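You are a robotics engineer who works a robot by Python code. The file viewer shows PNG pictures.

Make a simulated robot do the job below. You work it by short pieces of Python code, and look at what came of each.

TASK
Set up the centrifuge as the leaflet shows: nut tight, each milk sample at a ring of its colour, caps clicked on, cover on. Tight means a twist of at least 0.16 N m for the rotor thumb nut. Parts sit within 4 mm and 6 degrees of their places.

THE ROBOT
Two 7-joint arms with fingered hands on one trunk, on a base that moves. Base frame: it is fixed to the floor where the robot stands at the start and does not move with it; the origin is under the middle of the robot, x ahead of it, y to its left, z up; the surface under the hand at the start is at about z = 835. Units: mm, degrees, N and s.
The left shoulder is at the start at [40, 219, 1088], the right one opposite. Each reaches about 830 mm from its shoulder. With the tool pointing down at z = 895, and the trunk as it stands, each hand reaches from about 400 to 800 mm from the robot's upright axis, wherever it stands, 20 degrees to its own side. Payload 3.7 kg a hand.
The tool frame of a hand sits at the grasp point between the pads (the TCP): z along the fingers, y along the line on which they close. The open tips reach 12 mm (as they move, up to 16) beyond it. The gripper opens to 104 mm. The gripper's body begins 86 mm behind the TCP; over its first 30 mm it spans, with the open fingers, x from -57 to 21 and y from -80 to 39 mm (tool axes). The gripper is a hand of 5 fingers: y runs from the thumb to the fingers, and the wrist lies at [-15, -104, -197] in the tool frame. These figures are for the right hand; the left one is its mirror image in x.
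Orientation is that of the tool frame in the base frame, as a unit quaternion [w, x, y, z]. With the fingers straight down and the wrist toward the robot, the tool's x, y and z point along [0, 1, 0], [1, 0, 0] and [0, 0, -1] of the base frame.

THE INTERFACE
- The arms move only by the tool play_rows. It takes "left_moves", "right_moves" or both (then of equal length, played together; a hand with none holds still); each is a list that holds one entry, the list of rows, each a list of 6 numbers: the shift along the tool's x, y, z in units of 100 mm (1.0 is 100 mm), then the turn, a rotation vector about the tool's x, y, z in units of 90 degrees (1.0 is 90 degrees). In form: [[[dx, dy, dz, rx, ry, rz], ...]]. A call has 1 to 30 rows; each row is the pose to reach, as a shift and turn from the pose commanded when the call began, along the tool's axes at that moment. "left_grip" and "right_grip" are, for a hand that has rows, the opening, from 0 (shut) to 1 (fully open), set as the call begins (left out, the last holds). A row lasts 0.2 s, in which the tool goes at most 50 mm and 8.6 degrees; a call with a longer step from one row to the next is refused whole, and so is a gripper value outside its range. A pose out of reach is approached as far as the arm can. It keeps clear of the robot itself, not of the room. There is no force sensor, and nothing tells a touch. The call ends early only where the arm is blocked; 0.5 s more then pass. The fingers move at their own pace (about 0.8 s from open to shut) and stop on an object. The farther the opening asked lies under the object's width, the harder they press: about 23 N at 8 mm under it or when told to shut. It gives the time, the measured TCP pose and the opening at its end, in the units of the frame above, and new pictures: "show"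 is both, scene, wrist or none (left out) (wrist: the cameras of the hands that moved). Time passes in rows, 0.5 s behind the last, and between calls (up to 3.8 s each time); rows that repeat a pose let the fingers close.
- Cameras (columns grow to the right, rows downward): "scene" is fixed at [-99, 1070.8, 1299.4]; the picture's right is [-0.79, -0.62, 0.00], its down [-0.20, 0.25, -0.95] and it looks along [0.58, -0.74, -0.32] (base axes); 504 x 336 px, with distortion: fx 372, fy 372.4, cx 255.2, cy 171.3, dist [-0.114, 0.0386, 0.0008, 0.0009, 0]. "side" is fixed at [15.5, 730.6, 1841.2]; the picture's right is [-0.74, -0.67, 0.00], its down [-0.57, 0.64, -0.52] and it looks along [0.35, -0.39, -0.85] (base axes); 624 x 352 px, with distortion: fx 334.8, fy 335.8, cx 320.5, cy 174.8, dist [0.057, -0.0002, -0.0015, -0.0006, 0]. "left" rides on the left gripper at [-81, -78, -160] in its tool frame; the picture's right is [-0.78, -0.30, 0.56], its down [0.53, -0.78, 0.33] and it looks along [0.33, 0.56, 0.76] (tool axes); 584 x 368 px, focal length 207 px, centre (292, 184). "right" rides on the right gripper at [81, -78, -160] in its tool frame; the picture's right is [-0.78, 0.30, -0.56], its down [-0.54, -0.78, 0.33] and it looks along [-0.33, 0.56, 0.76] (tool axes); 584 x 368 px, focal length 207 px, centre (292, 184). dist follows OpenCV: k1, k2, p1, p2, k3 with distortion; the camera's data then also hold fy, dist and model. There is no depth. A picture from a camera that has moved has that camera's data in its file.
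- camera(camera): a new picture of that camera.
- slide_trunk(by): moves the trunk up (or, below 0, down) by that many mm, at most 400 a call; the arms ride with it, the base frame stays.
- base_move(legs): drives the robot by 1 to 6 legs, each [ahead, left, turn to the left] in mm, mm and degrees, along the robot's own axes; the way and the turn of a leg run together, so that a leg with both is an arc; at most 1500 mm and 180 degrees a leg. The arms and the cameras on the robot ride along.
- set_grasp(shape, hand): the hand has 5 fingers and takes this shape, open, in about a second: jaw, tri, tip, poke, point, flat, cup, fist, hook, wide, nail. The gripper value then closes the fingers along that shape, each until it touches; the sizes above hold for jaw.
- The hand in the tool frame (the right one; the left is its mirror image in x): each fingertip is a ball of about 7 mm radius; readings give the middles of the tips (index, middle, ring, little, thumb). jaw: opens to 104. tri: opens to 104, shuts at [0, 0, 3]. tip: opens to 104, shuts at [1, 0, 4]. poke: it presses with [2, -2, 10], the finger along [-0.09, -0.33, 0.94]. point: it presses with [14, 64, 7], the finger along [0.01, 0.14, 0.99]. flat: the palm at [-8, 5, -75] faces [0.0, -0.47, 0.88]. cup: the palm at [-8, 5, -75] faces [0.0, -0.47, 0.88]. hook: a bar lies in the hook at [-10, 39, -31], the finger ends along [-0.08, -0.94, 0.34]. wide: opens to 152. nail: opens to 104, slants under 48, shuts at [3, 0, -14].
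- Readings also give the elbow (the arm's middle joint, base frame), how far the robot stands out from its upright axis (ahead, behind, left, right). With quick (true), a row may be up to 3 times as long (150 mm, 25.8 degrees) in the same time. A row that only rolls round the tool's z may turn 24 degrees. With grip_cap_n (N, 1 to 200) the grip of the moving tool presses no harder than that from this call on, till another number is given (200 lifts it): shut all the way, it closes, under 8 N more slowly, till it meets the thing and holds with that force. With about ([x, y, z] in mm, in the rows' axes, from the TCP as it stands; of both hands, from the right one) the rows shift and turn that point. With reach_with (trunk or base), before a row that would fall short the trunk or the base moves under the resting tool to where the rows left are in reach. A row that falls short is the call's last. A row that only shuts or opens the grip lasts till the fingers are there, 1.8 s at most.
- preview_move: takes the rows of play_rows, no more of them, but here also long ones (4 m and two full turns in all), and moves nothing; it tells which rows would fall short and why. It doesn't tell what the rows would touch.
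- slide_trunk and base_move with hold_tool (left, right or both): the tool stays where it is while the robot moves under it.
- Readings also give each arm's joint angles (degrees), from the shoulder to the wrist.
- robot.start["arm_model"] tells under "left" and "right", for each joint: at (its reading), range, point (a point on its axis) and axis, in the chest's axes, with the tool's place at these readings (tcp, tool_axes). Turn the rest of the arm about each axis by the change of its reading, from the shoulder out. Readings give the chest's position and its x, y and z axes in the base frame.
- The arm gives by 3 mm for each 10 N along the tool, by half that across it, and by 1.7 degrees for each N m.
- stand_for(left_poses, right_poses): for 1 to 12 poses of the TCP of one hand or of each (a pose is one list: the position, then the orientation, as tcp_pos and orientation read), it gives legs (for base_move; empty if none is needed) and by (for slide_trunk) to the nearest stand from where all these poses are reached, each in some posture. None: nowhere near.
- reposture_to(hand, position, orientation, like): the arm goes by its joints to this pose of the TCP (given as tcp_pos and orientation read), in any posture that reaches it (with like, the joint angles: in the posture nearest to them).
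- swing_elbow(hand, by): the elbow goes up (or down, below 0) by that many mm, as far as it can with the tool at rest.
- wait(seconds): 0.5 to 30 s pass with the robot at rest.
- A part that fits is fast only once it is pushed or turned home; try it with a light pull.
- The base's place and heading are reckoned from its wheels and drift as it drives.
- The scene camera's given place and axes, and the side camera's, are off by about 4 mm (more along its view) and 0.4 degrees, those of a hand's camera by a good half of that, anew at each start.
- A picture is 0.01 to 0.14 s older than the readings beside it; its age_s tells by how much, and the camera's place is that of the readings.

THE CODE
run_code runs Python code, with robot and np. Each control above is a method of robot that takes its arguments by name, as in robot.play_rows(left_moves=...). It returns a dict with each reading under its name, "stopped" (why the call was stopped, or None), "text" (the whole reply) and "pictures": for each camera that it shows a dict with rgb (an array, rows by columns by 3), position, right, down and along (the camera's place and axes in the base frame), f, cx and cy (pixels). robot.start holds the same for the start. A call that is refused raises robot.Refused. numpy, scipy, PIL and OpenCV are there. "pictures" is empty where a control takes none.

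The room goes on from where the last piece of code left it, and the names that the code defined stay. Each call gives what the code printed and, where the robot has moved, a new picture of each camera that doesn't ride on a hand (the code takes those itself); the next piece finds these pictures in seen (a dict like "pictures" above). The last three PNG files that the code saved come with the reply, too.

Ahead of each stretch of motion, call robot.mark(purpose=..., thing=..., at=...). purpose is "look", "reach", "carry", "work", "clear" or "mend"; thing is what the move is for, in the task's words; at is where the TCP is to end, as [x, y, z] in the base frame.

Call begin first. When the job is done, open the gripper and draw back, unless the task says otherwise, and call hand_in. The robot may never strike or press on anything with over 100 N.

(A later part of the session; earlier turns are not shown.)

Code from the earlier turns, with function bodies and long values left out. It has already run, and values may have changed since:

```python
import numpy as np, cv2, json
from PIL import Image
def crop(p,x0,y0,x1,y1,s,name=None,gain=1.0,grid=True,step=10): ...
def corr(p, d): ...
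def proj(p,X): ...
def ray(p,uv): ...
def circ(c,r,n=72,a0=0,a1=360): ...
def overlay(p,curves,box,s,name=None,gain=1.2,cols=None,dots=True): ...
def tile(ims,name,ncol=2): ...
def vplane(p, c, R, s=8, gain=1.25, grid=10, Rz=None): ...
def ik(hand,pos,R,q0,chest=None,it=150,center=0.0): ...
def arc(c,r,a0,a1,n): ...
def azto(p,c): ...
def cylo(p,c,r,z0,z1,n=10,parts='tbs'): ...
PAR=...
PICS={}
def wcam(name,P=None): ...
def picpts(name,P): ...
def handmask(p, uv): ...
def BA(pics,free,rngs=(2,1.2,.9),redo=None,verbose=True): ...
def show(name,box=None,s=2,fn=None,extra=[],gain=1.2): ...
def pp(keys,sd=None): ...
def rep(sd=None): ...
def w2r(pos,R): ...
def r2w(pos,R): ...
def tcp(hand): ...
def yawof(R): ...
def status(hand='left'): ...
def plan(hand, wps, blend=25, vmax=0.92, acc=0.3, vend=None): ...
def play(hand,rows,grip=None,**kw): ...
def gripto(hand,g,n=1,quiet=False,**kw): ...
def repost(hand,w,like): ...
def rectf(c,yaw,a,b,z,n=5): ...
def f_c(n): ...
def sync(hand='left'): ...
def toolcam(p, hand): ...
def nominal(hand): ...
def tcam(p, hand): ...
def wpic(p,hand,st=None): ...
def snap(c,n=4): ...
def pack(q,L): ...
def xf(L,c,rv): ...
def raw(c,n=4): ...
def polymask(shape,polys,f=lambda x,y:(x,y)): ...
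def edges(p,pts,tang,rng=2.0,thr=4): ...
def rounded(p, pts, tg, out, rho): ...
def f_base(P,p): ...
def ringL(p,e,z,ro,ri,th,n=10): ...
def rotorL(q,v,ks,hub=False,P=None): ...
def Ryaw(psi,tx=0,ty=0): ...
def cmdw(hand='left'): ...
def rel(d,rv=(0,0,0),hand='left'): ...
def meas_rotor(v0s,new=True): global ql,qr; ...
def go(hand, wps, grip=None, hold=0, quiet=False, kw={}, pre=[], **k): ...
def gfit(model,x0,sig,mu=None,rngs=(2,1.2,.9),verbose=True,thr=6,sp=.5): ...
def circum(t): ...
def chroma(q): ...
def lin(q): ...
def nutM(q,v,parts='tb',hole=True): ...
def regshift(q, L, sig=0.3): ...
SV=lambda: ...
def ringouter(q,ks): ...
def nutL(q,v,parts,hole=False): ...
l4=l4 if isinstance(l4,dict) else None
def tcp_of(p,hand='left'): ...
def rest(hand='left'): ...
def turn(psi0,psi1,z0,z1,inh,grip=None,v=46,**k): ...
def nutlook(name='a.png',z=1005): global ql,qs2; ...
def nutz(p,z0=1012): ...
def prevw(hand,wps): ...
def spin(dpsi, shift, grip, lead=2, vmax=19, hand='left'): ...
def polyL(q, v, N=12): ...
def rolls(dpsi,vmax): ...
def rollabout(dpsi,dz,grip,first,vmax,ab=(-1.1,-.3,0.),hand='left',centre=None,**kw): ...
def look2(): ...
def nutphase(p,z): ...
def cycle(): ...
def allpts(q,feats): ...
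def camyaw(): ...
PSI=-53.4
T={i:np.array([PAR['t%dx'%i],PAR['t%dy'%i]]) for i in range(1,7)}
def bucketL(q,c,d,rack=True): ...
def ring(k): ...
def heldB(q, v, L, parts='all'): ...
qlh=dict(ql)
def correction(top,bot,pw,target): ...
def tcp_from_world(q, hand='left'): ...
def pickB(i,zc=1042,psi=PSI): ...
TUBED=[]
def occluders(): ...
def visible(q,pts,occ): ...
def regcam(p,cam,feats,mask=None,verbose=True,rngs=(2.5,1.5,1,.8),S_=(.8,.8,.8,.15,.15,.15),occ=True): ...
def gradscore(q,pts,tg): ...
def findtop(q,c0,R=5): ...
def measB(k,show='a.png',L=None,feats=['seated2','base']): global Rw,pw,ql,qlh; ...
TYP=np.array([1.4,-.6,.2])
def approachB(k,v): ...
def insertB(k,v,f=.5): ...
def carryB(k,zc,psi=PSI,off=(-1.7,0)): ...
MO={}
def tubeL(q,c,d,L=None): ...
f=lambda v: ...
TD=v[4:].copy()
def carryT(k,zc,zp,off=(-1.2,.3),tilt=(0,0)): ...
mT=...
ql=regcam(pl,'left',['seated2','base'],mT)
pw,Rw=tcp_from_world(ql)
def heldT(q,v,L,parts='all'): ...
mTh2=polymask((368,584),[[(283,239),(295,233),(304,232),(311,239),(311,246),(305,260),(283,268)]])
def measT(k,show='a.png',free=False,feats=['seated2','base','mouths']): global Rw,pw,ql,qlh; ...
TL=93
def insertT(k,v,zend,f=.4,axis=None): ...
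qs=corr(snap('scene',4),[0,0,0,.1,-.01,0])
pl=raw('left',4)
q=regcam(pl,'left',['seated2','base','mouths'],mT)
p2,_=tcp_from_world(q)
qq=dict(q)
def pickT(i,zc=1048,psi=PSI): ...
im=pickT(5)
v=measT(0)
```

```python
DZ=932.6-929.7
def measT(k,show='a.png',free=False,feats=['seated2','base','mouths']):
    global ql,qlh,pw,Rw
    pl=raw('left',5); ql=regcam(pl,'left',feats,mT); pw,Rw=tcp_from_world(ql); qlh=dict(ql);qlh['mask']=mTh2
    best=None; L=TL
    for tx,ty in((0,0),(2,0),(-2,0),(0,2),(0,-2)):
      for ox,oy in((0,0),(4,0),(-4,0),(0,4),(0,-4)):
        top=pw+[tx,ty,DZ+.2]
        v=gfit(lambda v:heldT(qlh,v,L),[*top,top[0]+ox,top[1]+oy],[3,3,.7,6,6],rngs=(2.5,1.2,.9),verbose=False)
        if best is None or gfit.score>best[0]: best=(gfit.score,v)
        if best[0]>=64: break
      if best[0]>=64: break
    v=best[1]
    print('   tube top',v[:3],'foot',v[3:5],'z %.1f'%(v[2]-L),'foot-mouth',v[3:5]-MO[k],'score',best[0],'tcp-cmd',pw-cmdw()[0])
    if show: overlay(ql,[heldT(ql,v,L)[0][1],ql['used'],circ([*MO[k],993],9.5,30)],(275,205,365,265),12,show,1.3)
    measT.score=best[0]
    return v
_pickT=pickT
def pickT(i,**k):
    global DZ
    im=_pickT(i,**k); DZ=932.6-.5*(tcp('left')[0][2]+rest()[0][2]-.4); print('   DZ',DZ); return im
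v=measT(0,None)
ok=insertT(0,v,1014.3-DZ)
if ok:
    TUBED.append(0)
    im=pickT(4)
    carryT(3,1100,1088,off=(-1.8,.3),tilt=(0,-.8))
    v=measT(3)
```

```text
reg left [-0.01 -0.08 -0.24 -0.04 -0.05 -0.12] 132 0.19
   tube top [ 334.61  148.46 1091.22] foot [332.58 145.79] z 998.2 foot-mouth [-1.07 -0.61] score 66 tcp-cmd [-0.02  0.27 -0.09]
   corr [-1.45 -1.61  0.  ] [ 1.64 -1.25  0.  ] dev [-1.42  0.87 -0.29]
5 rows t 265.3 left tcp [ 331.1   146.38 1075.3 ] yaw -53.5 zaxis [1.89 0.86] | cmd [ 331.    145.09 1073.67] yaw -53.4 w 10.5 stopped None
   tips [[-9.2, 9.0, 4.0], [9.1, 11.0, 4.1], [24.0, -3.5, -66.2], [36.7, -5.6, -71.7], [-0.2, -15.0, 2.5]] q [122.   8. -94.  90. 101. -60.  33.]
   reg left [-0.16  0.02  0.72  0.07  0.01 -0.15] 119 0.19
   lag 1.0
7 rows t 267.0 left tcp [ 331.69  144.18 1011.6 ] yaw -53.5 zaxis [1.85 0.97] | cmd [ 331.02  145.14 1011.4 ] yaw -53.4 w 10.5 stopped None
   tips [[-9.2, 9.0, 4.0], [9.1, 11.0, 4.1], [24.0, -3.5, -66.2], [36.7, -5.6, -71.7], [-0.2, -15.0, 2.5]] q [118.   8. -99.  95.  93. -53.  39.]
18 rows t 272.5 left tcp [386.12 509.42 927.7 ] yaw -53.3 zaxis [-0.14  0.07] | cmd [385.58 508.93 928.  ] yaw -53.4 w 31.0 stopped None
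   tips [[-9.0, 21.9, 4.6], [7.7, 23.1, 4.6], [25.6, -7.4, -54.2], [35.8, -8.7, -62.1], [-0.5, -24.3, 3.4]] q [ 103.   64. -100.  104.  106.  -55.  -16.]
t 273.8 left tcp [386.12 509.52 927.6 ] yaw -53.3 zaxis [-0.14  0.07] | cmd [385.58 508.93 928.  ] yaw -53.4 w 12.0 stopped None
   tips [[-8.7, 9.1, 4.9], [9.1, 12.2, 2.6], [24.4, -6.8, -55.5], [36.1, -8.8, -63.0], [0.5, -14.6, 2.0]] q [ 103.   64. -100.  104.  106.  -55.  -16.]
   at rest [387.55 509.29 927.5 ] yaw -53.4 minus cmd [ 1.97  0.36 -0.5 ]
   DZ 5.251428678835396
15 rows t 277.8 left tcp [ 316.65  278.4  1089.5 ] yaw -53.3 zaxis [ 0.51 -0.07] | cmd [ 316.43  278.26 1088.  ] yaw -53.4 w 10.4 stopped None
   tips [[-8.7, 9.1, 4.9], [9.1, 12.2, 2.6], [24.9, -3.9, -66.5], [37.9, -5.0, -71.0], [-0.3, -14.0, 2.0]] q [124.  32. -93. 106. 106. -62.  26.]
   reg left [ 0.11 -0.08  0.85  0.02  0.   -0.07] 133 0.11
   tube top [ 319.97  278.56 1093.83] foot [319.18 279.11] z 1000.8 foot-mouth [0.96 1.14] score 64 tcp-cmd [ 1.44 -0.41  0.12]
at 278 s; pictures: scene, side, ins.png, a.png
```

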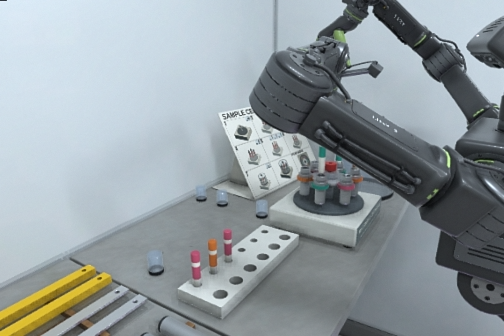

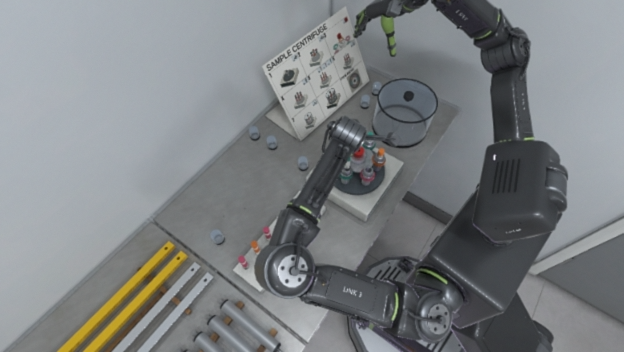

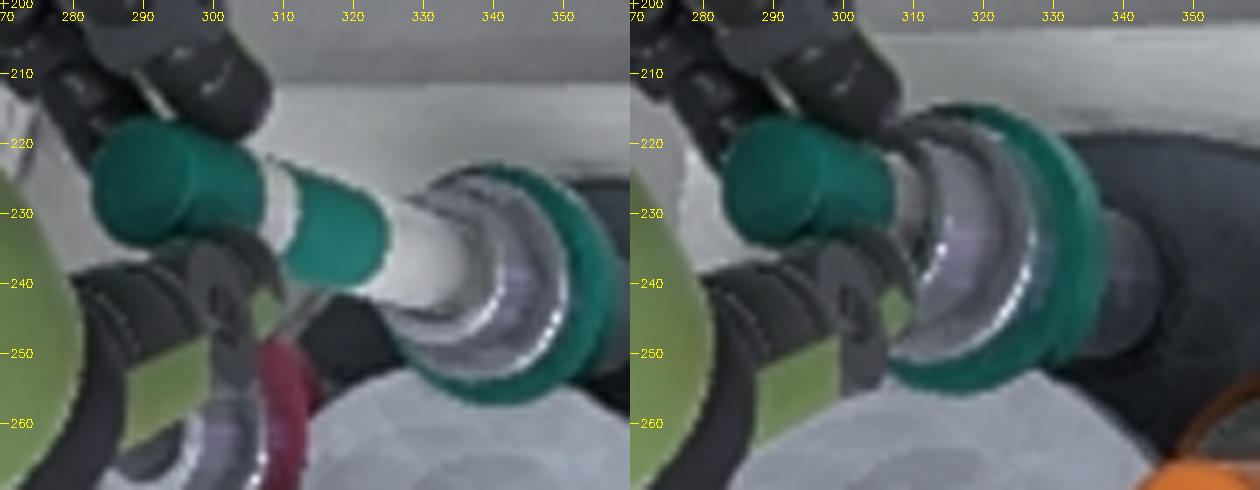

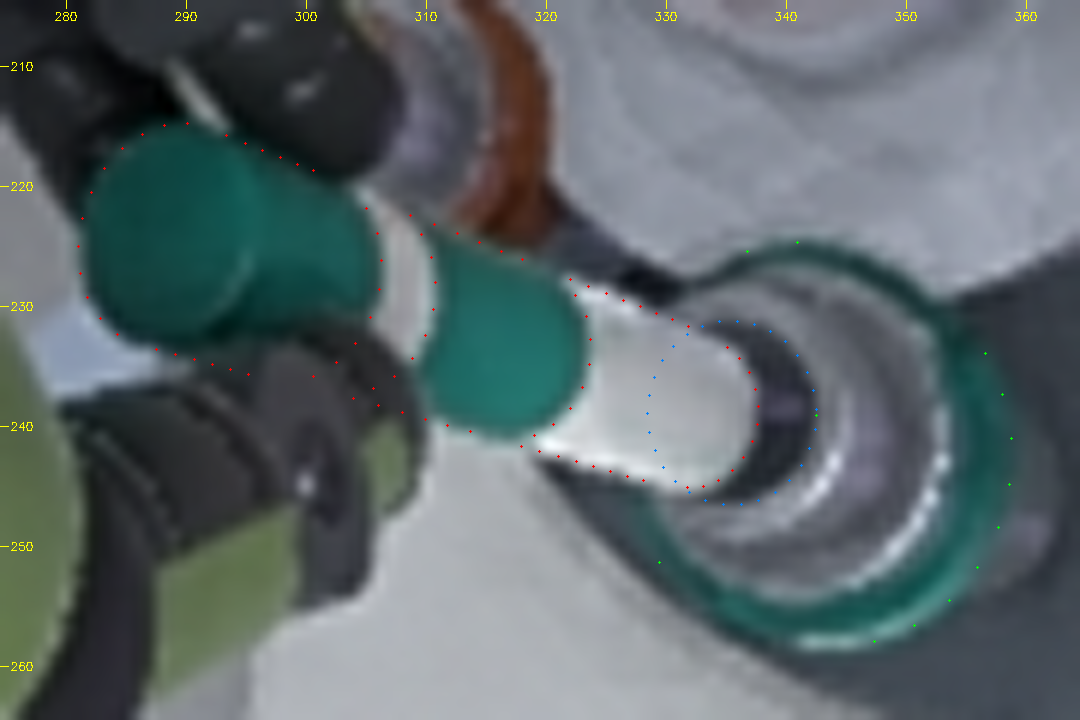

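```python
ok=insertT(3,v,1014.3-DZ)
if ok:
    TUBED.append(3)
    im=pickT(3)
    carryT(1,1120,1088,off=(-2.2,0),tilt=(0,-.8))
    v=measT(1)
```

```text
corr [-1.68 -0.56  0.  ] [-0.34 -0.48 -0.  ] dev [ 0.04  0.19 -0.08]
4 rows t 279.1 left tcp [ 315.15  278.1  1071.9 ] yaw -53.3 zaxis [ 1.27 -0.55] | cmd [ 314.75  277.71 1071.14] yaw -53.4 w 10.4 stopped None
   tips [[-8.7, 9.1, 4.9], [9.1, 12.2, 2.6], [24.9, -3.9, -66.5], [37.9, -5.0, -71.0], [-0.3, -14.0, 2.0]] q [124.  33. -95. 110. 103. -59.  28.]
   reg left [-0.03 -0.61  0.57  0.06  0.03 -0.03] 121 0.17
   lag 0.2
7 rows t 280.9 left tcp [ 314.25  277.4  1010.6 ] yaw -53.3 zaxis [ 1.27 -0.55] | cmd [ 315.64  277.71 1009.05] yaw -53.4 w 10.4 stopped None
   tips [[-8.7, 9.1, 4.9], [9.1, 12.2, 2.6], [24.9, -3.9, -66.5], [37.9, -5.0, -71.0], [-0.3, -14.0, 2.0]] q [ 119.   33. -100.  115.   94.  -53.   33.]
16 rows t 285.1 left tcp [379.88 561.23 928.4 ] yaw -53.3 zaxis [-0.07 -0.14] | cmd [379.91 560.61 928.  ] yaw -53.4 w 32.8 stopped None
   tips [[-9.2, 22.6, 4.4], [8.3, 23.0, 3.8], [24.9, -6.4, -55.1], [37.0, -8.0, -61.6], [-0.6, -24.5, 3.4]] q [ 104.   70. -100.  102.  110.  -58.  -25.]
t 286.6 left tcp [379.98 561.23 928.3 ] yaw -53.3 zaxis [-0.07 -0.14] | cmd [379.91 560.61 928.  ] yaw -53.4 w 11.2 stopped None
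   tips [[-8.5, 9.9, 4.6], [8.6, 11.1, 4.0], [24.6, -7.3, -56.7], [36.6, -8.1, -62.3], [-0.1, -14.3, 1.7]] q [ 104.   70. -100.  102.  110.  -58.  -25.]
   at rest [380.53 559.06 927.93] yaw -53.5 minus cmd [ 0.62 -1.55 -0.07]
   DZ 4.6825223758206675
19 rows t 291.5 left tcp [ 387.14  186.12 1088.3 ] yaw -53.3 zaxis [ 0.76 -0.11] | cmd [ 384.89  186.88 1088.  ] yaw -53.4 w 9.7 stopped None
   tips [[-8.3, 9.0, 4.2], [8.6, 11.1, 4.0], [25.0, -5.8, -66.2], [36.7, -5.8, -69.6], [0.2, -14.0, 3.1]] q [121.  12. -96.  82. 108. -59.  19.]
   reg left [-0.39  0.2   0.03  0.01 -0.01 -0.05] 128 0.16
   tube top [ 388.09  185.57 1093.49] foot [388.39 188.92] z 1000.5 foot-mouth [1.3  2.05] score 67 tcp-cmd [ 2.09 -2.02  0.49]
at 292 s; pictures: scene, side, ins.png, a.png
```

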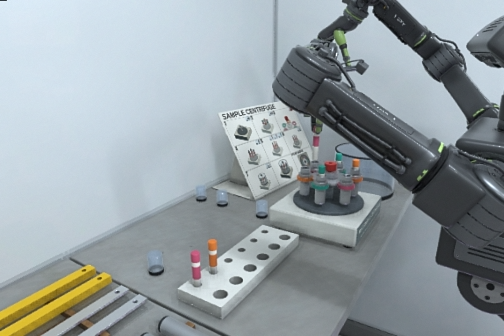

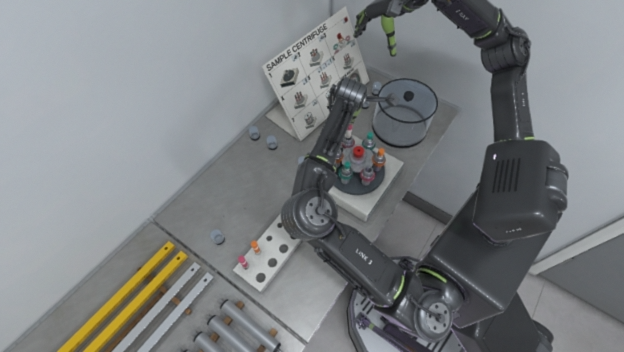

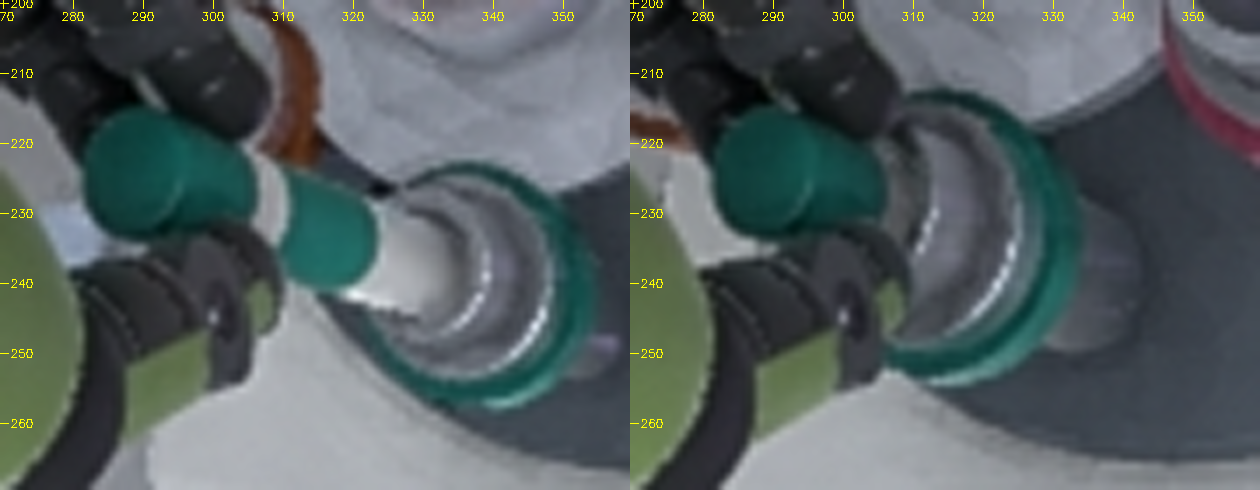

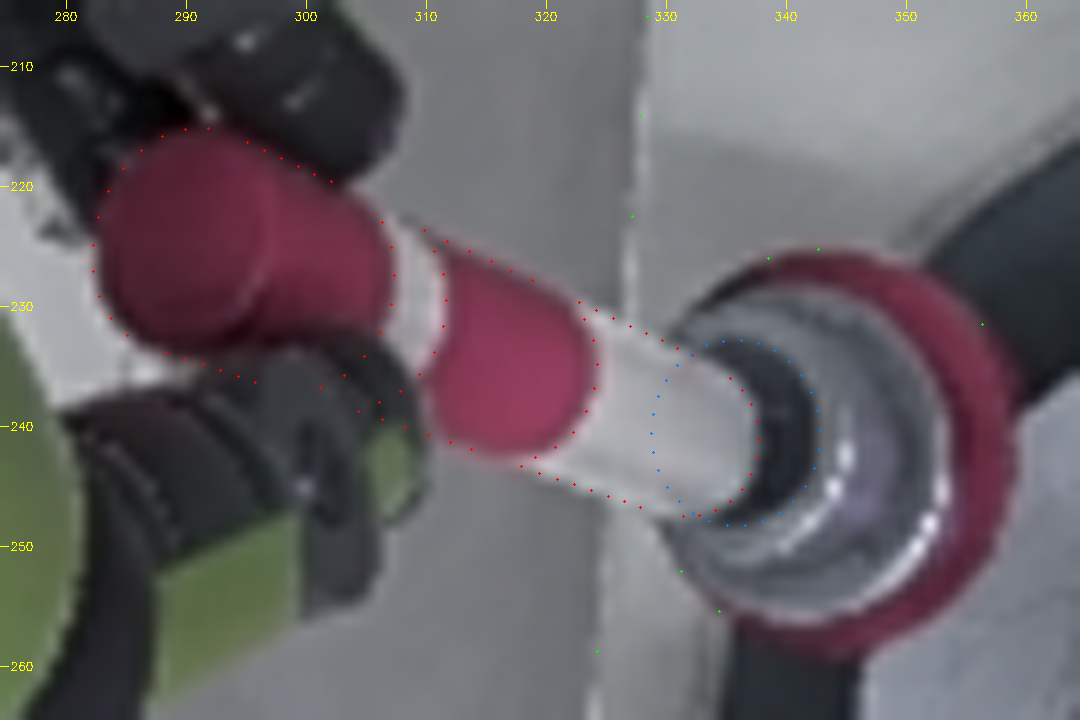

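```python
ok=insertT(1,v,1014.3-DZ)
if ok:
    TUBED.append(1)
    im=pickT(2)
    carryT(2,1100,1088,off=(-2.4,.3),tilt=(-.5,-.6))
    v=measT(2)
```

```text
corr [-0.73  0.56  0.  ] [-2.07  0.19  0.  ] dev [ 0.69 -1.42  0.29]
5 rows t 292.9 left tcp [ 384.14  186.52 1071.  ] yaw -53.4 zaxis [ 0.61 -1.85] | cmd [ 384.16  187.44 1071.62] yaw -53.4 w 9.7 stopped None
   tips [[-8.3, 9.0, 4.2], [8.6, 11.1, 4.0], [25.0, -5.8, -66.2], [36.7, -5.8, -69.6], [0.2, -14.0, 3.1]] q [120.  14. -97.  85. 106. -56.  21.]
   reg left [-0.38 -0.91 -0.34  0.03  0.02 -0.04] 129 0.13
   lag -0.4
7 rows t 294.8 left tcp [ 384.34  184.82 1010.8 ] yaw -53.4 zaxis [ 0.72 -1.81] | cmd [ 384.21  186.65 1009.62] yaw -53.4 w 9.7 stopped None
   tips [[-9.6, 9.6, 3.3], [9.0, 10.8, 3.9], [25.0, -5.8, -66.2], [36.7, -5.8, -69.6], [1.5, -13.8, 2.7]] q [ 116.   15. -102.   91.   99.  -49.   26.]
19 rows t 300.5 left tcp [374.14 612.73 928.  ] yaw -53.5 zaxis [-0.07 -0.14] | cmd [374.18 612.28 928.  ] yaw -53.4 w 32.8 stopped None
   tips [[-8.1, 22.8, 4.4], [8.9, 22.8, 4.4], [25.0, -6.9, -54.9], [36.6, -8.6, -62.6], [-0.6, -24.2, 3.0]] q [ 108.   74. -104.   97.  116.  -61.  -35.]
t 302.0 left tcp [374.14 612.83 928.2 ] yaw -53.5 zaxis [-0.07 -0.14] | cmd [374.18 612.28 928.  ] yaw -53.4 w 10.0 stopped None
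   tips [[-8.8, 8.4, 4.3], [9.0, 11.4, 4.2], [25.0, -6.9, -54.9], [36.6, -8.6, -62.6], [0.8, -17.0, 2.5]] q [ 108.   74. -104.   97.  116.  -61.  -35.]
   at rest [376.23 611.28 928.63] yaw -53.4 minus cmd [ 2.05 -1.    0.63]
   DZ 4.384328515522952
18 rows t 306.7 left tcp [ 378.32  251.13 1087.1 ] yaw -53.3 zaxis [ 0.54 -0.54] | cmd [ 378.02  250.89 1088.  ] yaw -53.4 w 9.9 stopped None
   tips [[-8.7, 9.2, 4.1], [9.0, 11.4, 4.2], [24.5, -3.8, -65.2], [37.4, -5.2, -71.2], [-0.2, -15.0, 2.8]] q [122.  24. -97.  91. 109. -59.  16.]
   reg left [-0.33 -0.2   0.69  0.05  0.04 -0.05] 117 0.16
   tube top [ 381.39  251.61 1092.05] foot [379.91 249.94] z 999.0 foot-mouth [-0.51 -0.65] score 65 tcp-cmd [ 1.75 -0.52 -0.83]
at 307 s; pictures: scene, side, ins.png, a.png
```

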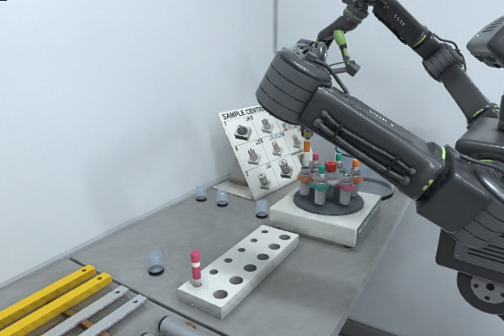

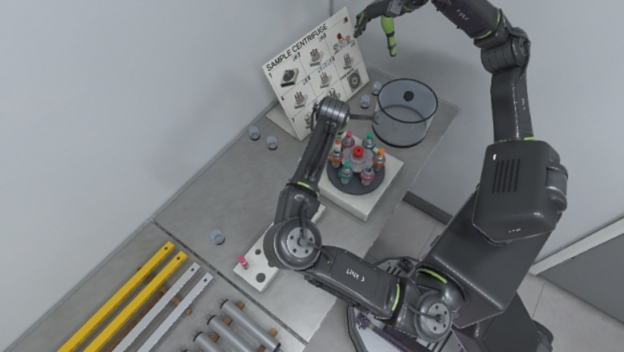

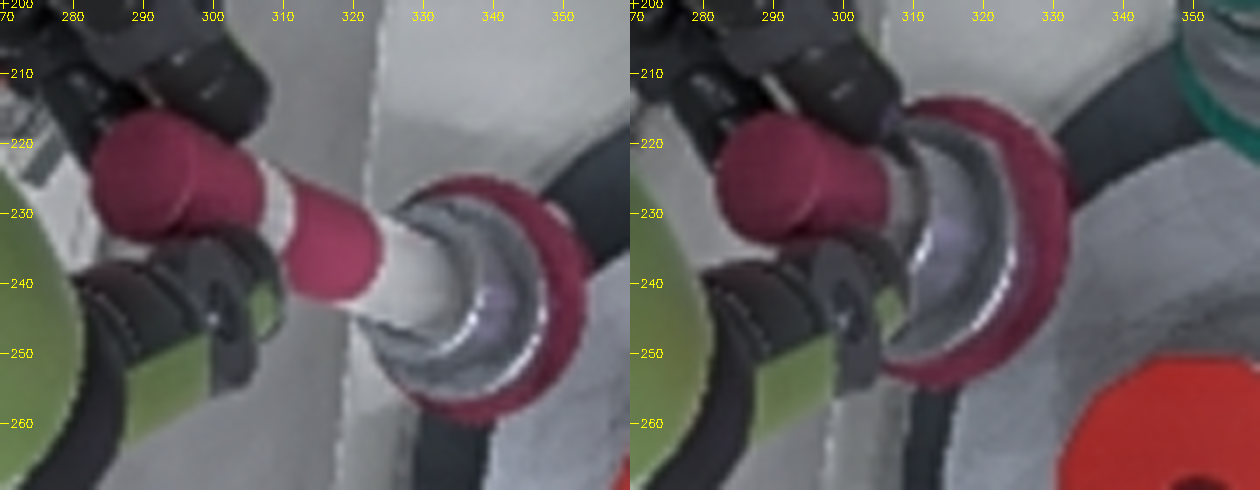

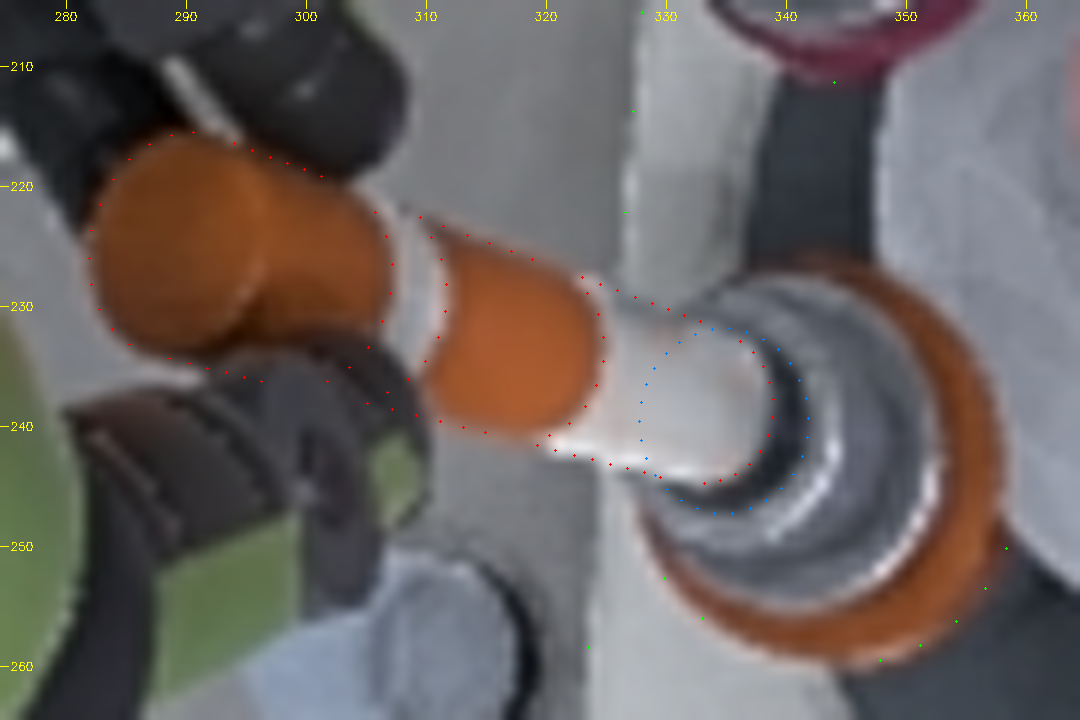

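```python
ok=insertT(2,v,1014.3-DZ)
if ok:
    TUBED.append(2)
    im=pickT(1)
    carryT(4,1110,1088,off=(-2.6,.3),tilt=(-.3,-.8))
    v=measT(4)
```

```text
corr [-0.75 -0.9   0.  ] [ 1.03 -0.91  0.  ] dev [ 0.35  0.08 -1.03]
4 rows t 307.9 left tcp [ 379.12  249.83 1072.1 ] yaw -53.5 zaxis [1.45 0.36] | cmd [ 377.27  249.99 1072.54] yaw -53.4 w 9.9 stopped None
   tips [[-8.7, 9.2, 4.1], [9.0, 11.4, 4.2], [24.5, -3.8, -65.2], [37.4, -5.2, -71.2], [-0.2, -15.0, 2.8]] q [122.  23. -99.  93. 108. -57.  18.]
   reg left [ 0.07  0.1   0.48  0.02  0.1  -0.02] 127 0.21
   lag -0.2
7 rows t 309.6 left tcp [ 377.22  250.73 1009.5 ] yaw -53.5 zaxis [1.6  0.28] | cmd [ 377.24  250.2  1009.92] yaw -53.4 w 10.0 stopped None
   tips [[-8.7, 9.2, 4.1], [9.0, 11.4, 4.2], [24.5, -3.8, -65.2], [37.4, -5.2, -71.2], [-0.2, -15.0, 2.8]] q [ 119.   24. -104.   99.  100.  -50.   23.]
19 rows t 315.2 left tcp [367.1  664.24 927.8 ] yaw -53.3 zaxis [-0.07 -0.14] | cmd [368.32 663.98 928.  ] yaw -53.4 w 31.6 stopped None
   tips [[-8.7, 23.0, 3.3], [9.2, 23.3, 3.7], [25.2, -7.7, -55.3], [36.5, -8.2, -61.5], [-0.4, -24.2, 2.5]] q [ 105.   78. -101.   92.  118.  -65.  -44.]
t 316.5 left tcp [367.2  664.24 927.7 ] yaw -53.3 zaxis [-0.07 -0.14] | cmd [368.32 663.98 928.  ] yaw -53.4 w 11.8 stopped None
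   tips [[-8.7, 9.3, 3.7], [9.2, 12.8, 4.1], [25.2, -7.7, -55.3], [36.5, -8.2, -61.5], [-0.1, -16.5, 3.0]] q [ 105.   78. -101.   92.  118.  -65.  -44.]
   at rest [368.36 663.38 926.03] yaw -53.5 minus cmd [ 0.04 -0.6  -1.97]
   DZ 5.934150742350425
20 rows t 321.6 left tcp [ 263.7   238.66 1088.3 ] yaw -53.3 zaxis [ 0.69 -0.62] | cmd [ 263.58  239.67 1088.  ] yaw -53.4 w 10.5 stopped None
   tips [[-8.2, 6.4, 3.4], [9.2, 12.8, 4.1], [25.2, -3.7, -65.8], [37.5, -5.9, -70.6], [0.0, -12.8, 2.9]] q [133.  27. -97. 113. 108. -56.  37.]
   reg left [-0.37 -0.55  0.83  0.05 -0.1  -0.01] 66 0.11
   tube top [ 270.14  240.21 1094.57] foot [266.83 239.46] z 1001.6 foot-mouth [0.65 0.09] score 63 tcp-cmd [ 2.16 -1.34  0.31]
at 322 s; pictures: scene, side, ins.png, a.png
```

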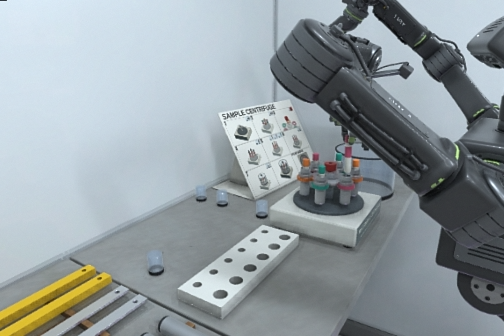

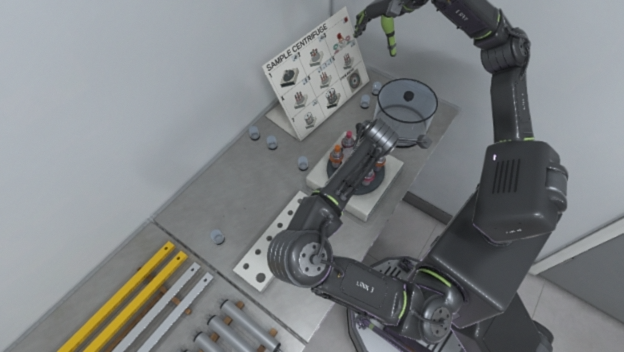

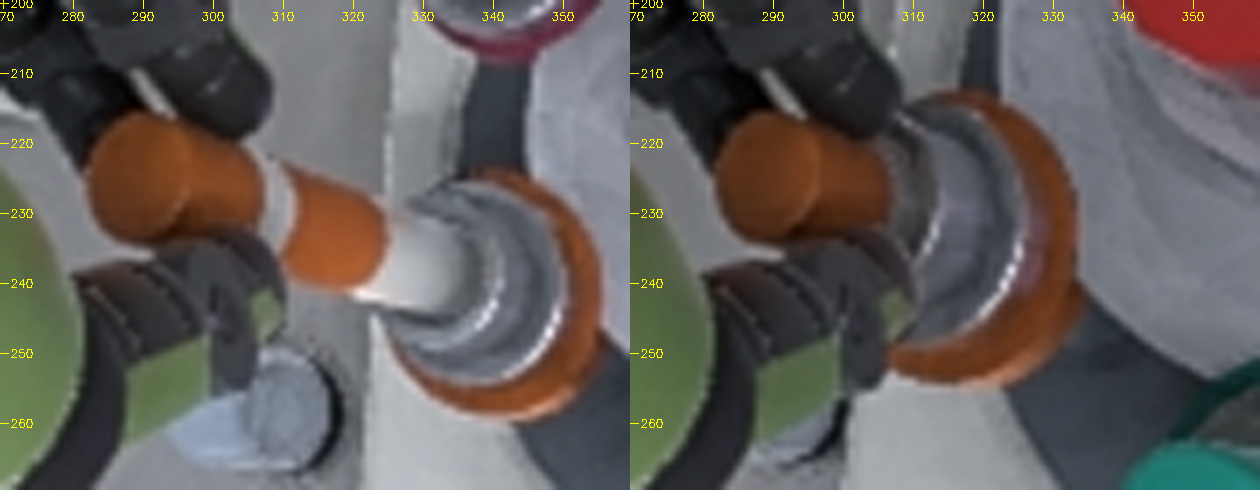

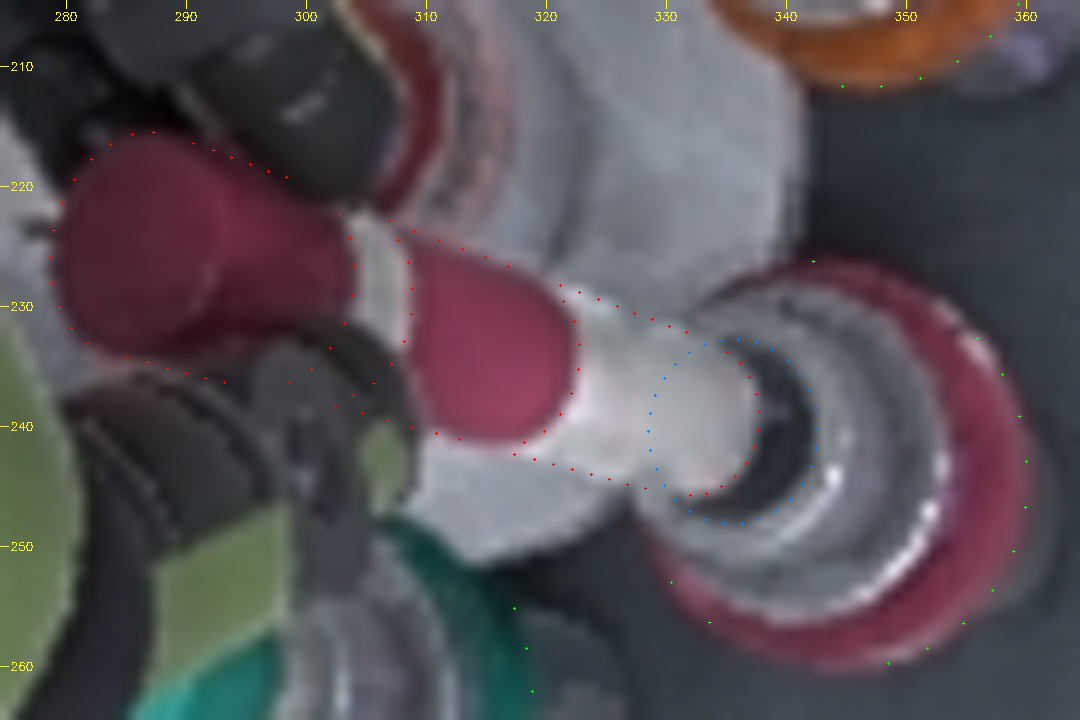

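```python
ok=insertT(4,v,1014.5-DZ)
if ok: TUBED.append(4)
def ony(p,uv,y):
    d=ray(p,uv); t=(y-p['position'][1])/d[...,1]; return p['position']+d*t[...,None]
S0=wcam('sc0')
print('torso',ony(S0,[[424,203],[439,218]],110),ony(S0,[[424,203],[439,218]],60))
for ch in ([-28,252,1086],[-10,252,1086],[-20,225,1086]):
    print(ch)
    for ps in (-10,-15,0):
        q,err,mg,el=ik('left',np.array([720,316,874.]),Ryaw(ps),[85,8,-70,30,65,-58,10],ch,center=.2); print('  A',ps,q.round(0),'%.1f'%err,el.round(0))
# cap geometry from close views
ims=[crop(PICS['l3']['p'],420,25,490,110,8,None,1.5),crop(PICS['l3']['p'],470,95,572,185,7,None,1.5),crop(l4['p'] if l4 else PICS['l2']['p'],420,0,490,95,7,None,1.5)]
tile(ims,'a.png',3)
```

```text
corr [-3.43 -1.08  0.  ] [ 0.46 -2.04  0.  ] dev [ 0.76 -0.74  0.11]
5 rows t 322.9 left tcp [ 262.7   237.96 1069.1 ] yaw -53.4 zaxis [2.93 0.25] | cmd [ 260.15  238.59 1070.47] yaw -53.4 w 9.1 stopped None
   tips [[-7.6, 7.0, 4.1], [8.1, 12.4, 3.5], [25.2, -3.7, -65.8], [37.5, -5.9, -70.6], [1.2, -14.1, 2.9]] q [133.  26. -99. 116. 103. -53.  41.]
   reg left [-0.08 -0.66  0.93  0.1  -0.04 -0.04] 66 0.11
   lag -1.0
7 rows t 324.6 left tcp [ 260.1   238.26 1009.3 ] yaw -53.4 zaxis [2.9  0.36] | cmd [ 260.32  238.49 1008.57] yaw -53.4 w 9.1 stopped None
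   tips [[-7.6, 7.0, 4.1], [8.1, 12.4, 3.5], [25.2, -3.7, -65.8], [37.5, -5.9, -70.6], [1.2, -14.1, 2.9]] q [ 130.   25. -105.  123.   91.  -48.   51.]
torso [[ 97.24 110.   915.8 ]
 [ 54.24 110.   884.73]] [[107.31  60.   895.95]
 [ 62.08  60.   863.28]]
[-28, 252, 1086]
  A -10 [ 87.  -8. -79.   7.  74. -52.   6.] 10.9 [ 323.  406. 1076.]
  A -15 [ 87.  -7. -77.   7.  77. -52.  -1.] 13.0 [ 324.  410. 1076.]
  A 0 [ 87.  -7. -81.  13.  65. -55.  25.] 12.7 [ 324.  413. 1073.]
[-10, 252, 1086]
  A -10 [ 85.   1. -73.  27.  62. -57.  18.] 0.0 [ 347.  456. 1062.]
  A -15 [ 84.   1. -71.  26.  65. -56.  10.] 0.0 [ 347.  455. 1062.]
  A 0 [ 85.  -0. -76.  28.  56. -60.  32.] 0.0 [ 346.  447. 1065.]
[-20, 225, 1086]
  A -10 [ 85.   1. -71.  21.  64. -56.  11.] 0.0 [ 337.  426. 1067.]
  A -15 [ 86.  -0. -69.  17.  67. -55.   1.] 0.0 [ 337.  421. 1069.]
  A 0 [ 86.  -0. -74.  22.  58. -58.  26.] 0.0 [ 337.  422. 1067.]
at 325 s; pictures: scene, side, ins.png
```

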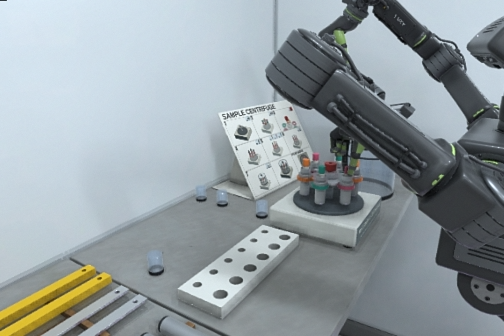

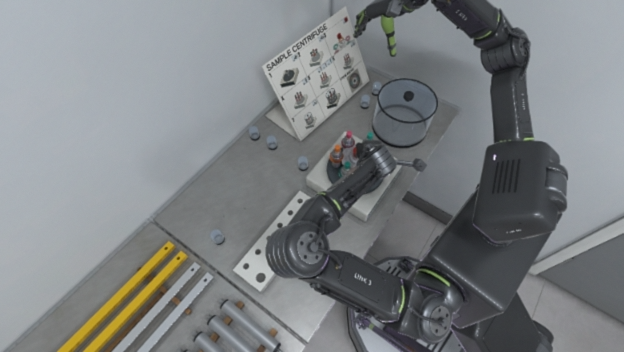

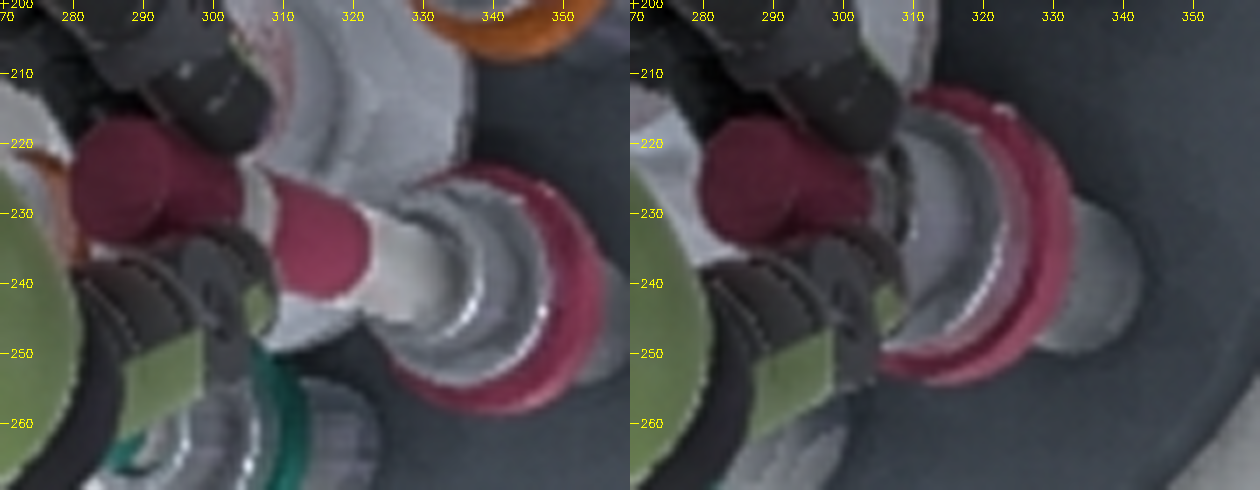

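```python
import inspect
status('left'); status('right')
pl=raw('left',3); pr=raw('right',3)
from PIL import Image
Image.fromarray(np.clip(pl['rgb'],0,255).astype(np.uint8)).resize((1168,736),Image.LANCZOS).save('l_now.png')
Image.fromarray(np.clip(pr['rgb'],0,255).astype(np.uint8)).resize((1168,736),Image.LANCZOS).save('r_now.png')
```

```text
t 324.6 left tcp [ 260.1   238.26 1009.3 ] yaw -53.4 zaxis [2.9  0.36] | cmd [ 260.32  238.49 1008.57] yaw -53.4 w 9.1 stopped None
   tips [[-7.6, 7.0, 4.1], [8.1, 12.4, 3.5], [25.2, -3.7, -65.8], [37.5, -5.9, -70.6], [1.2, -14.1, 2.9]] q [ 130.   25. -105.  123.   91.  -48.   51.]
t 324.6 right tcp [ 420.21   67.38 1253.4 ] yaw -0.4 zaxis [-0.08  0.08] | cmd [ 419.11   68.08 1254.9 ] yaw -0.4 w 103.5 stopped None
   tips [[6.6, 57.7, 2.6], [-11.6, 59.9, 3.7], [-28.0, 59.6, 0.5], [-42.6, 57.1, -19.7], [0.2, -58.7, 2.2]] q [ 131.   34.  -84.   70.  -89.   99. -144.]
at 325 s; pictures: l_now.png, r_now.png
```

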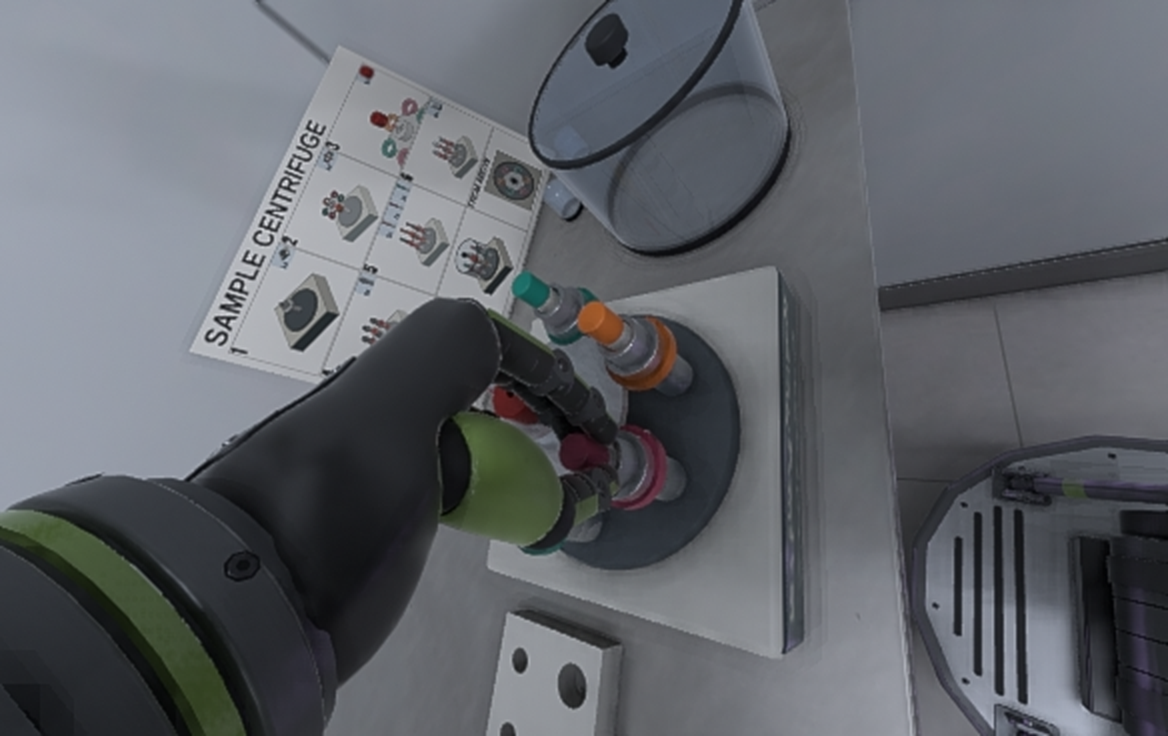

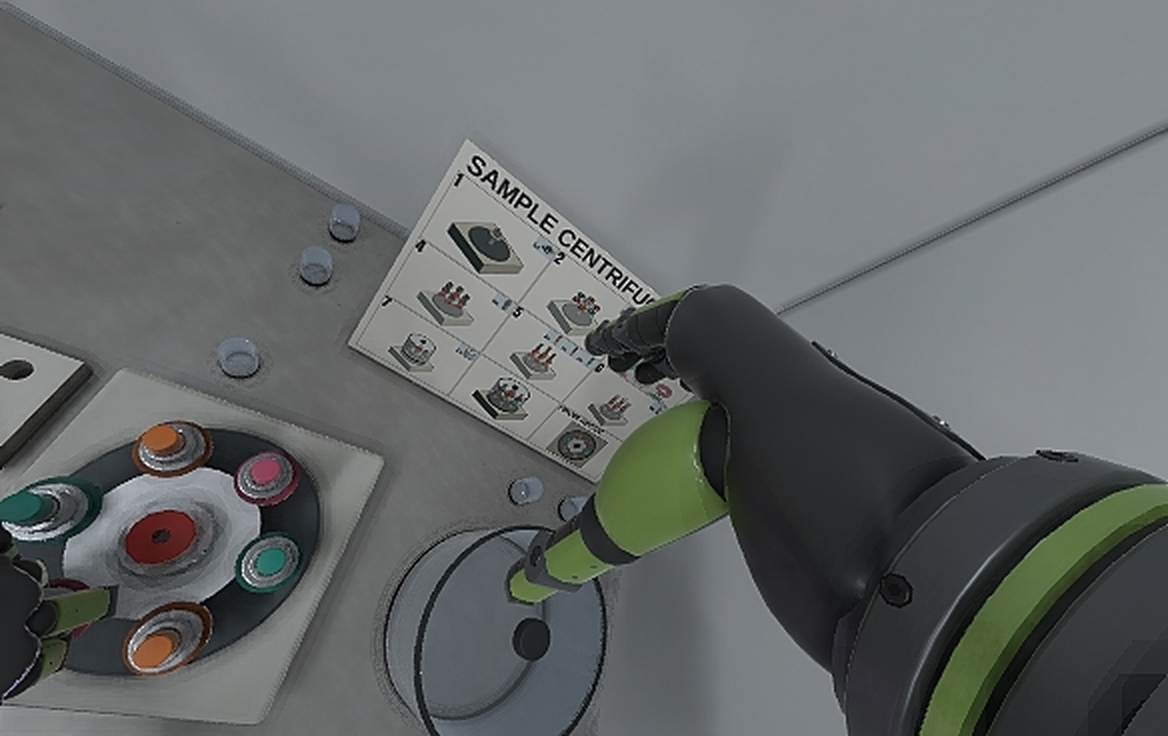

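```python
CAP={'A':np.array([720.5,315]),'B':np.array([640.5,302.5]),'C':np.array([494.5,291]),'D':np.array([502.5,663.5]),'E':np.array([509.,-83]),'F':np.array([519.,-170])}
qs=snap('scene',8); qd=snap('side',8); qr=snap('right',8)
print(PICS.keys())
cams={'scene':qs,'side':qd,'right':qr}
for n in PICS:
    try: cams[n]=wcam(n,PAR)
    except Exception as e: print(n,e)
for cn,c in CAP.items():
    o=[]
    for n,q in cams.items():
        X=np.array([*c,858.]); uv=proj(q,X); dep=(X-q['position'])@q['along']; H,W=q['rgb'].shape[:2]
        if dep>0 and 5<uv[0]<W-5 and 5<uv[1]<H-5:
            sc=np.linalg.norm(proj(q,X+[0,0,10])-uv)/10; d=X-q['position']
            o.append((n,int(np.linalg.norm(d)),round(sc,2),tuple(uv.round().astype(int).tolist())))
    print(cn,o)
```

```text
dict_keys(['sc0', 'sd0', 'sd1', 'l0', 'r0', 'l1', 'r1', 'l2', 'l3', 'l5', 'r5', 'sd5', 'l6', 'r6', 'sd6', 'l7', 'r7', 'l8', 'r8'])
A [('scene', 1199, np.float64(0.29), (201, 192)), ('side', 1277, np.float64(0.18), (254, 133)), ('right', 690, np.float64(0.22), (172, 111)), ('sc0', 1199, np.float64(0.29), (201, 192)), ('sd0', 1277, np.float64(0.18), (254, 133)), ('sd1', 1277, np.float64(0.18), (254, 133)), ('l0', 748, np.float64(0.21), (327, 121)), ('r0', 690, np.float64(0.22), (174, 112)), ('l1', 855, np.float64(0.27), (386, 49)), ('r1', 691, np.float64(0.22), (172, 111)), ('l2', 323, np.float64(0.45), (451, 129)), ('l3', 248, np.float64(0.89), (451, 71)), ('r5', 691, np.float64(0.22), (172, 111)), ('sd5', 1277, np.float64(0.18), (254, 133)), ('r6', 690, np.float64(0.22), (172, 111)), ('sd6', 1277, np.float64(0.18), (254, 133)), ('l7', 535, np.float64(0.46), (357, 38)), ('r7', 691, np.float64(0.22), (172, 111)), ('l8', 554, np.float64(0.41), (196, 172)), ('r8', 690, np.float64(0.22), (172, 111))]
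B [('scene', 1154, np.float64(0.3), (222, 197)), ('side', 1239, np.float64(0.17), (271, 142)), ('right', 646, np.float64(0.21), (158, 132)), ('sc0', 1154, np.float64(0.3), (222, 197)), ('sd0', 1239, np.float64(0.17), (271, 142)), ('sd1', 1239, np.float64(0.17), (271, 142)), ('l0', 694, np.float64(0.2), (341, 134)), ('r0', 647, np.float64(0.2), (160, 133)), ('l1', 803, np.float64(0.28), (405, 56)), ('r1', 648, np.float64(0.21), (158, 133)), ('l2', 294, np.float64(0.37), (491, 187)), ('l3', 208, np.float64(0.84), (512, 142)), ('r5', 647, np.float64(0.21), (157, 133)), ('sd5', 1239, np.float64(0.17), (271, 142)), ('r6', 647, np.float64(0.21), (158, 133)), ('sd6', 1239, np.float64(0.17), (271, 142)), ('l7', 474, np.float64(0.43), (352, 70)), ('r7', 647, np.float64(0.21), (158, 133)), ('l8', 487, np.float64(0.42), (216, 167)), ('r8', 647, np.float64(0.21), (158, 133))]
C [('scene', 1075, np.float64(0.32), (262, 208)), ('side', 1177, np.float64(0.16), (303, 163)), ('right', 591, np.float64(0.17), (120, 178)), ('sc0', 1075, np.float64(0.32), (262, 208)), ('sd0', 1177, np.float64(0.16), (303, 163)), ('sd1', 1177, np.float64(0.16), (303, 163)), ('l0', 611, np.float64(0.18), (367, 166)), ('r0', 591, np.float64(0.16), (122, 179)), ('l1', 718, np.float64(0.29), (444, 77)), ('r1', 592, np.float64(0.16), (120, 179)), ('l5', 421, np.float64(0.38), (289, 338)), ('r5', 592, np.float64(0.17), (120, 179)), ('sd5', 1177, np.float64(0.16), (303, 163)), ('r6', 591, np.float64(0.16), (120, 179)), ('sd6', 1177, np.float64(0.16), (303, 163)), ('l7', 390, np.float64(0.37), (334, 137)), ('r7', 592, np.float64(0.17), (120, 178)), ('l8', 377, np.float64(0.44), (266, 160)), ('r8', 591, np.float64(0.16), (120, 179))]
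D [('scene', 849, np.float64(0.4), (155, 262)), ('side', 1097, np.float64(0.15), (217, 237)), ('sc0', 849, np.float64(0.4), (155, 262)), ('sd0', 1097, np.float64(0.15), (217, 237)), ('sd1', 1097, np.float64(0.15), (217, 237)), ('l0', 721, np.float64(0.2), (267, 226)), ('l1', 674, np.float64(0.19), (323, 159)), ('l2', 411, np.float64(0.49), (234, 316)), ('l3', 356, np.float64(0.79), (178, 327)), ('sd5', 1097, np.float64(0.15), (217, 237)), ('l6', 205, np.float64(0.55), (346, 331)), ('sd6', 1097, np.float64(0.15), (217, 237)), ('l7', 659, np.float64(0.33), (222, 131))]
E [('scene', 1378, np.float64(0.26), (320, 174)), ('side', 1367, np.float64(0.18), (365, 101)), ('right', 620, np.float64(0.17), (263, 245)), ('sc0', 1378, np.float64(0.26), (320, 174)), ('sd0', 1367, np.float64(0.18), (365, 101)), ('sd1', 1367, np.float64(0.18), (365, 101)), ('l0', 721, np.float64(0.38), (516, 65)), ('r0', 623, np.float64(0.17), (264, 246)), ('r1', 622, np.float64(0.16), (263, 245)), ('l5', 565, np.float64(0.31), (245, 171)), ('r5', 621, np.float64(0.16), (262, 245)), ('sd5', 1367, np.float64(0.18), (365, 101)), ('r6', 622, np.float64(0.16), (263, 245)), ('sd6', 1367, np.float64(0.18), (365, 101)), ('r7', 621, np.float64(0.16), (263, 245)), ('l8', 617, np.float64(0.49), (303, 11)), ('r8', 622, np.float64(0.17), (263, 245))]
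F [('scene', 1456, np.float64(0.25), (329, 167)), ('side', 1424, np.float64(0.19), (376, 88)), ('right', 660, np.float64(0.18), (288, 254)), ('sc0', 1456, np.float64(0.25), (329, 167)), ('sd0', 1424, np.float64(0.19), (376, 88)), ('sd1', 1424, np.float64(0.19), (376, 88)), ('l0', 773, np.float64(0.48), (559, 33)), ('r0', 663, np.float64(0.18), (289, 255)), ('r1', 662, np.float64(0.18), (288, 254)), ('l5', 629, np.float64(0.31), (238, 151)), ('r5', 661, np.float64(0.18), (287, 255)), ('sd5', 1424, np.float64(0.19), (376, 88)), ('r6', 662, np.float64(0.18), (288, 255)), ('sd6', 1424, np.float64(0.19), (376, 88)), ('r7', 660, np.float64(0.18), (288, 254)), ('r8', 661, np.float64(0.18), (288, 255))]
at 325 s; pictures: none, as the robot has not moved
```

```python
ims=[vplane(cams[n],[*CAP[c],858],36,s=9,gain=1.5) for n,c in [('l3','A'),('l3','B'),('l6','D'),('scene','D'),('l2','B'),('l8','C')]]
tile(ims,'caps1.png',3)
ims=[crop(cams['l3'],420,25,490,110,9,None,1.5),crop(cams['l3'],470,95,572,185,8,None,1.5),crop(cams['l6'],310,295,385,368,9,None,1.5),crop(cams['scene'],135,240,175,285,16,None,1.3)]
tile(ims,'caps2.png',2)
```

```text
at 325 s; pictures: caps1.png, caps2.png
```

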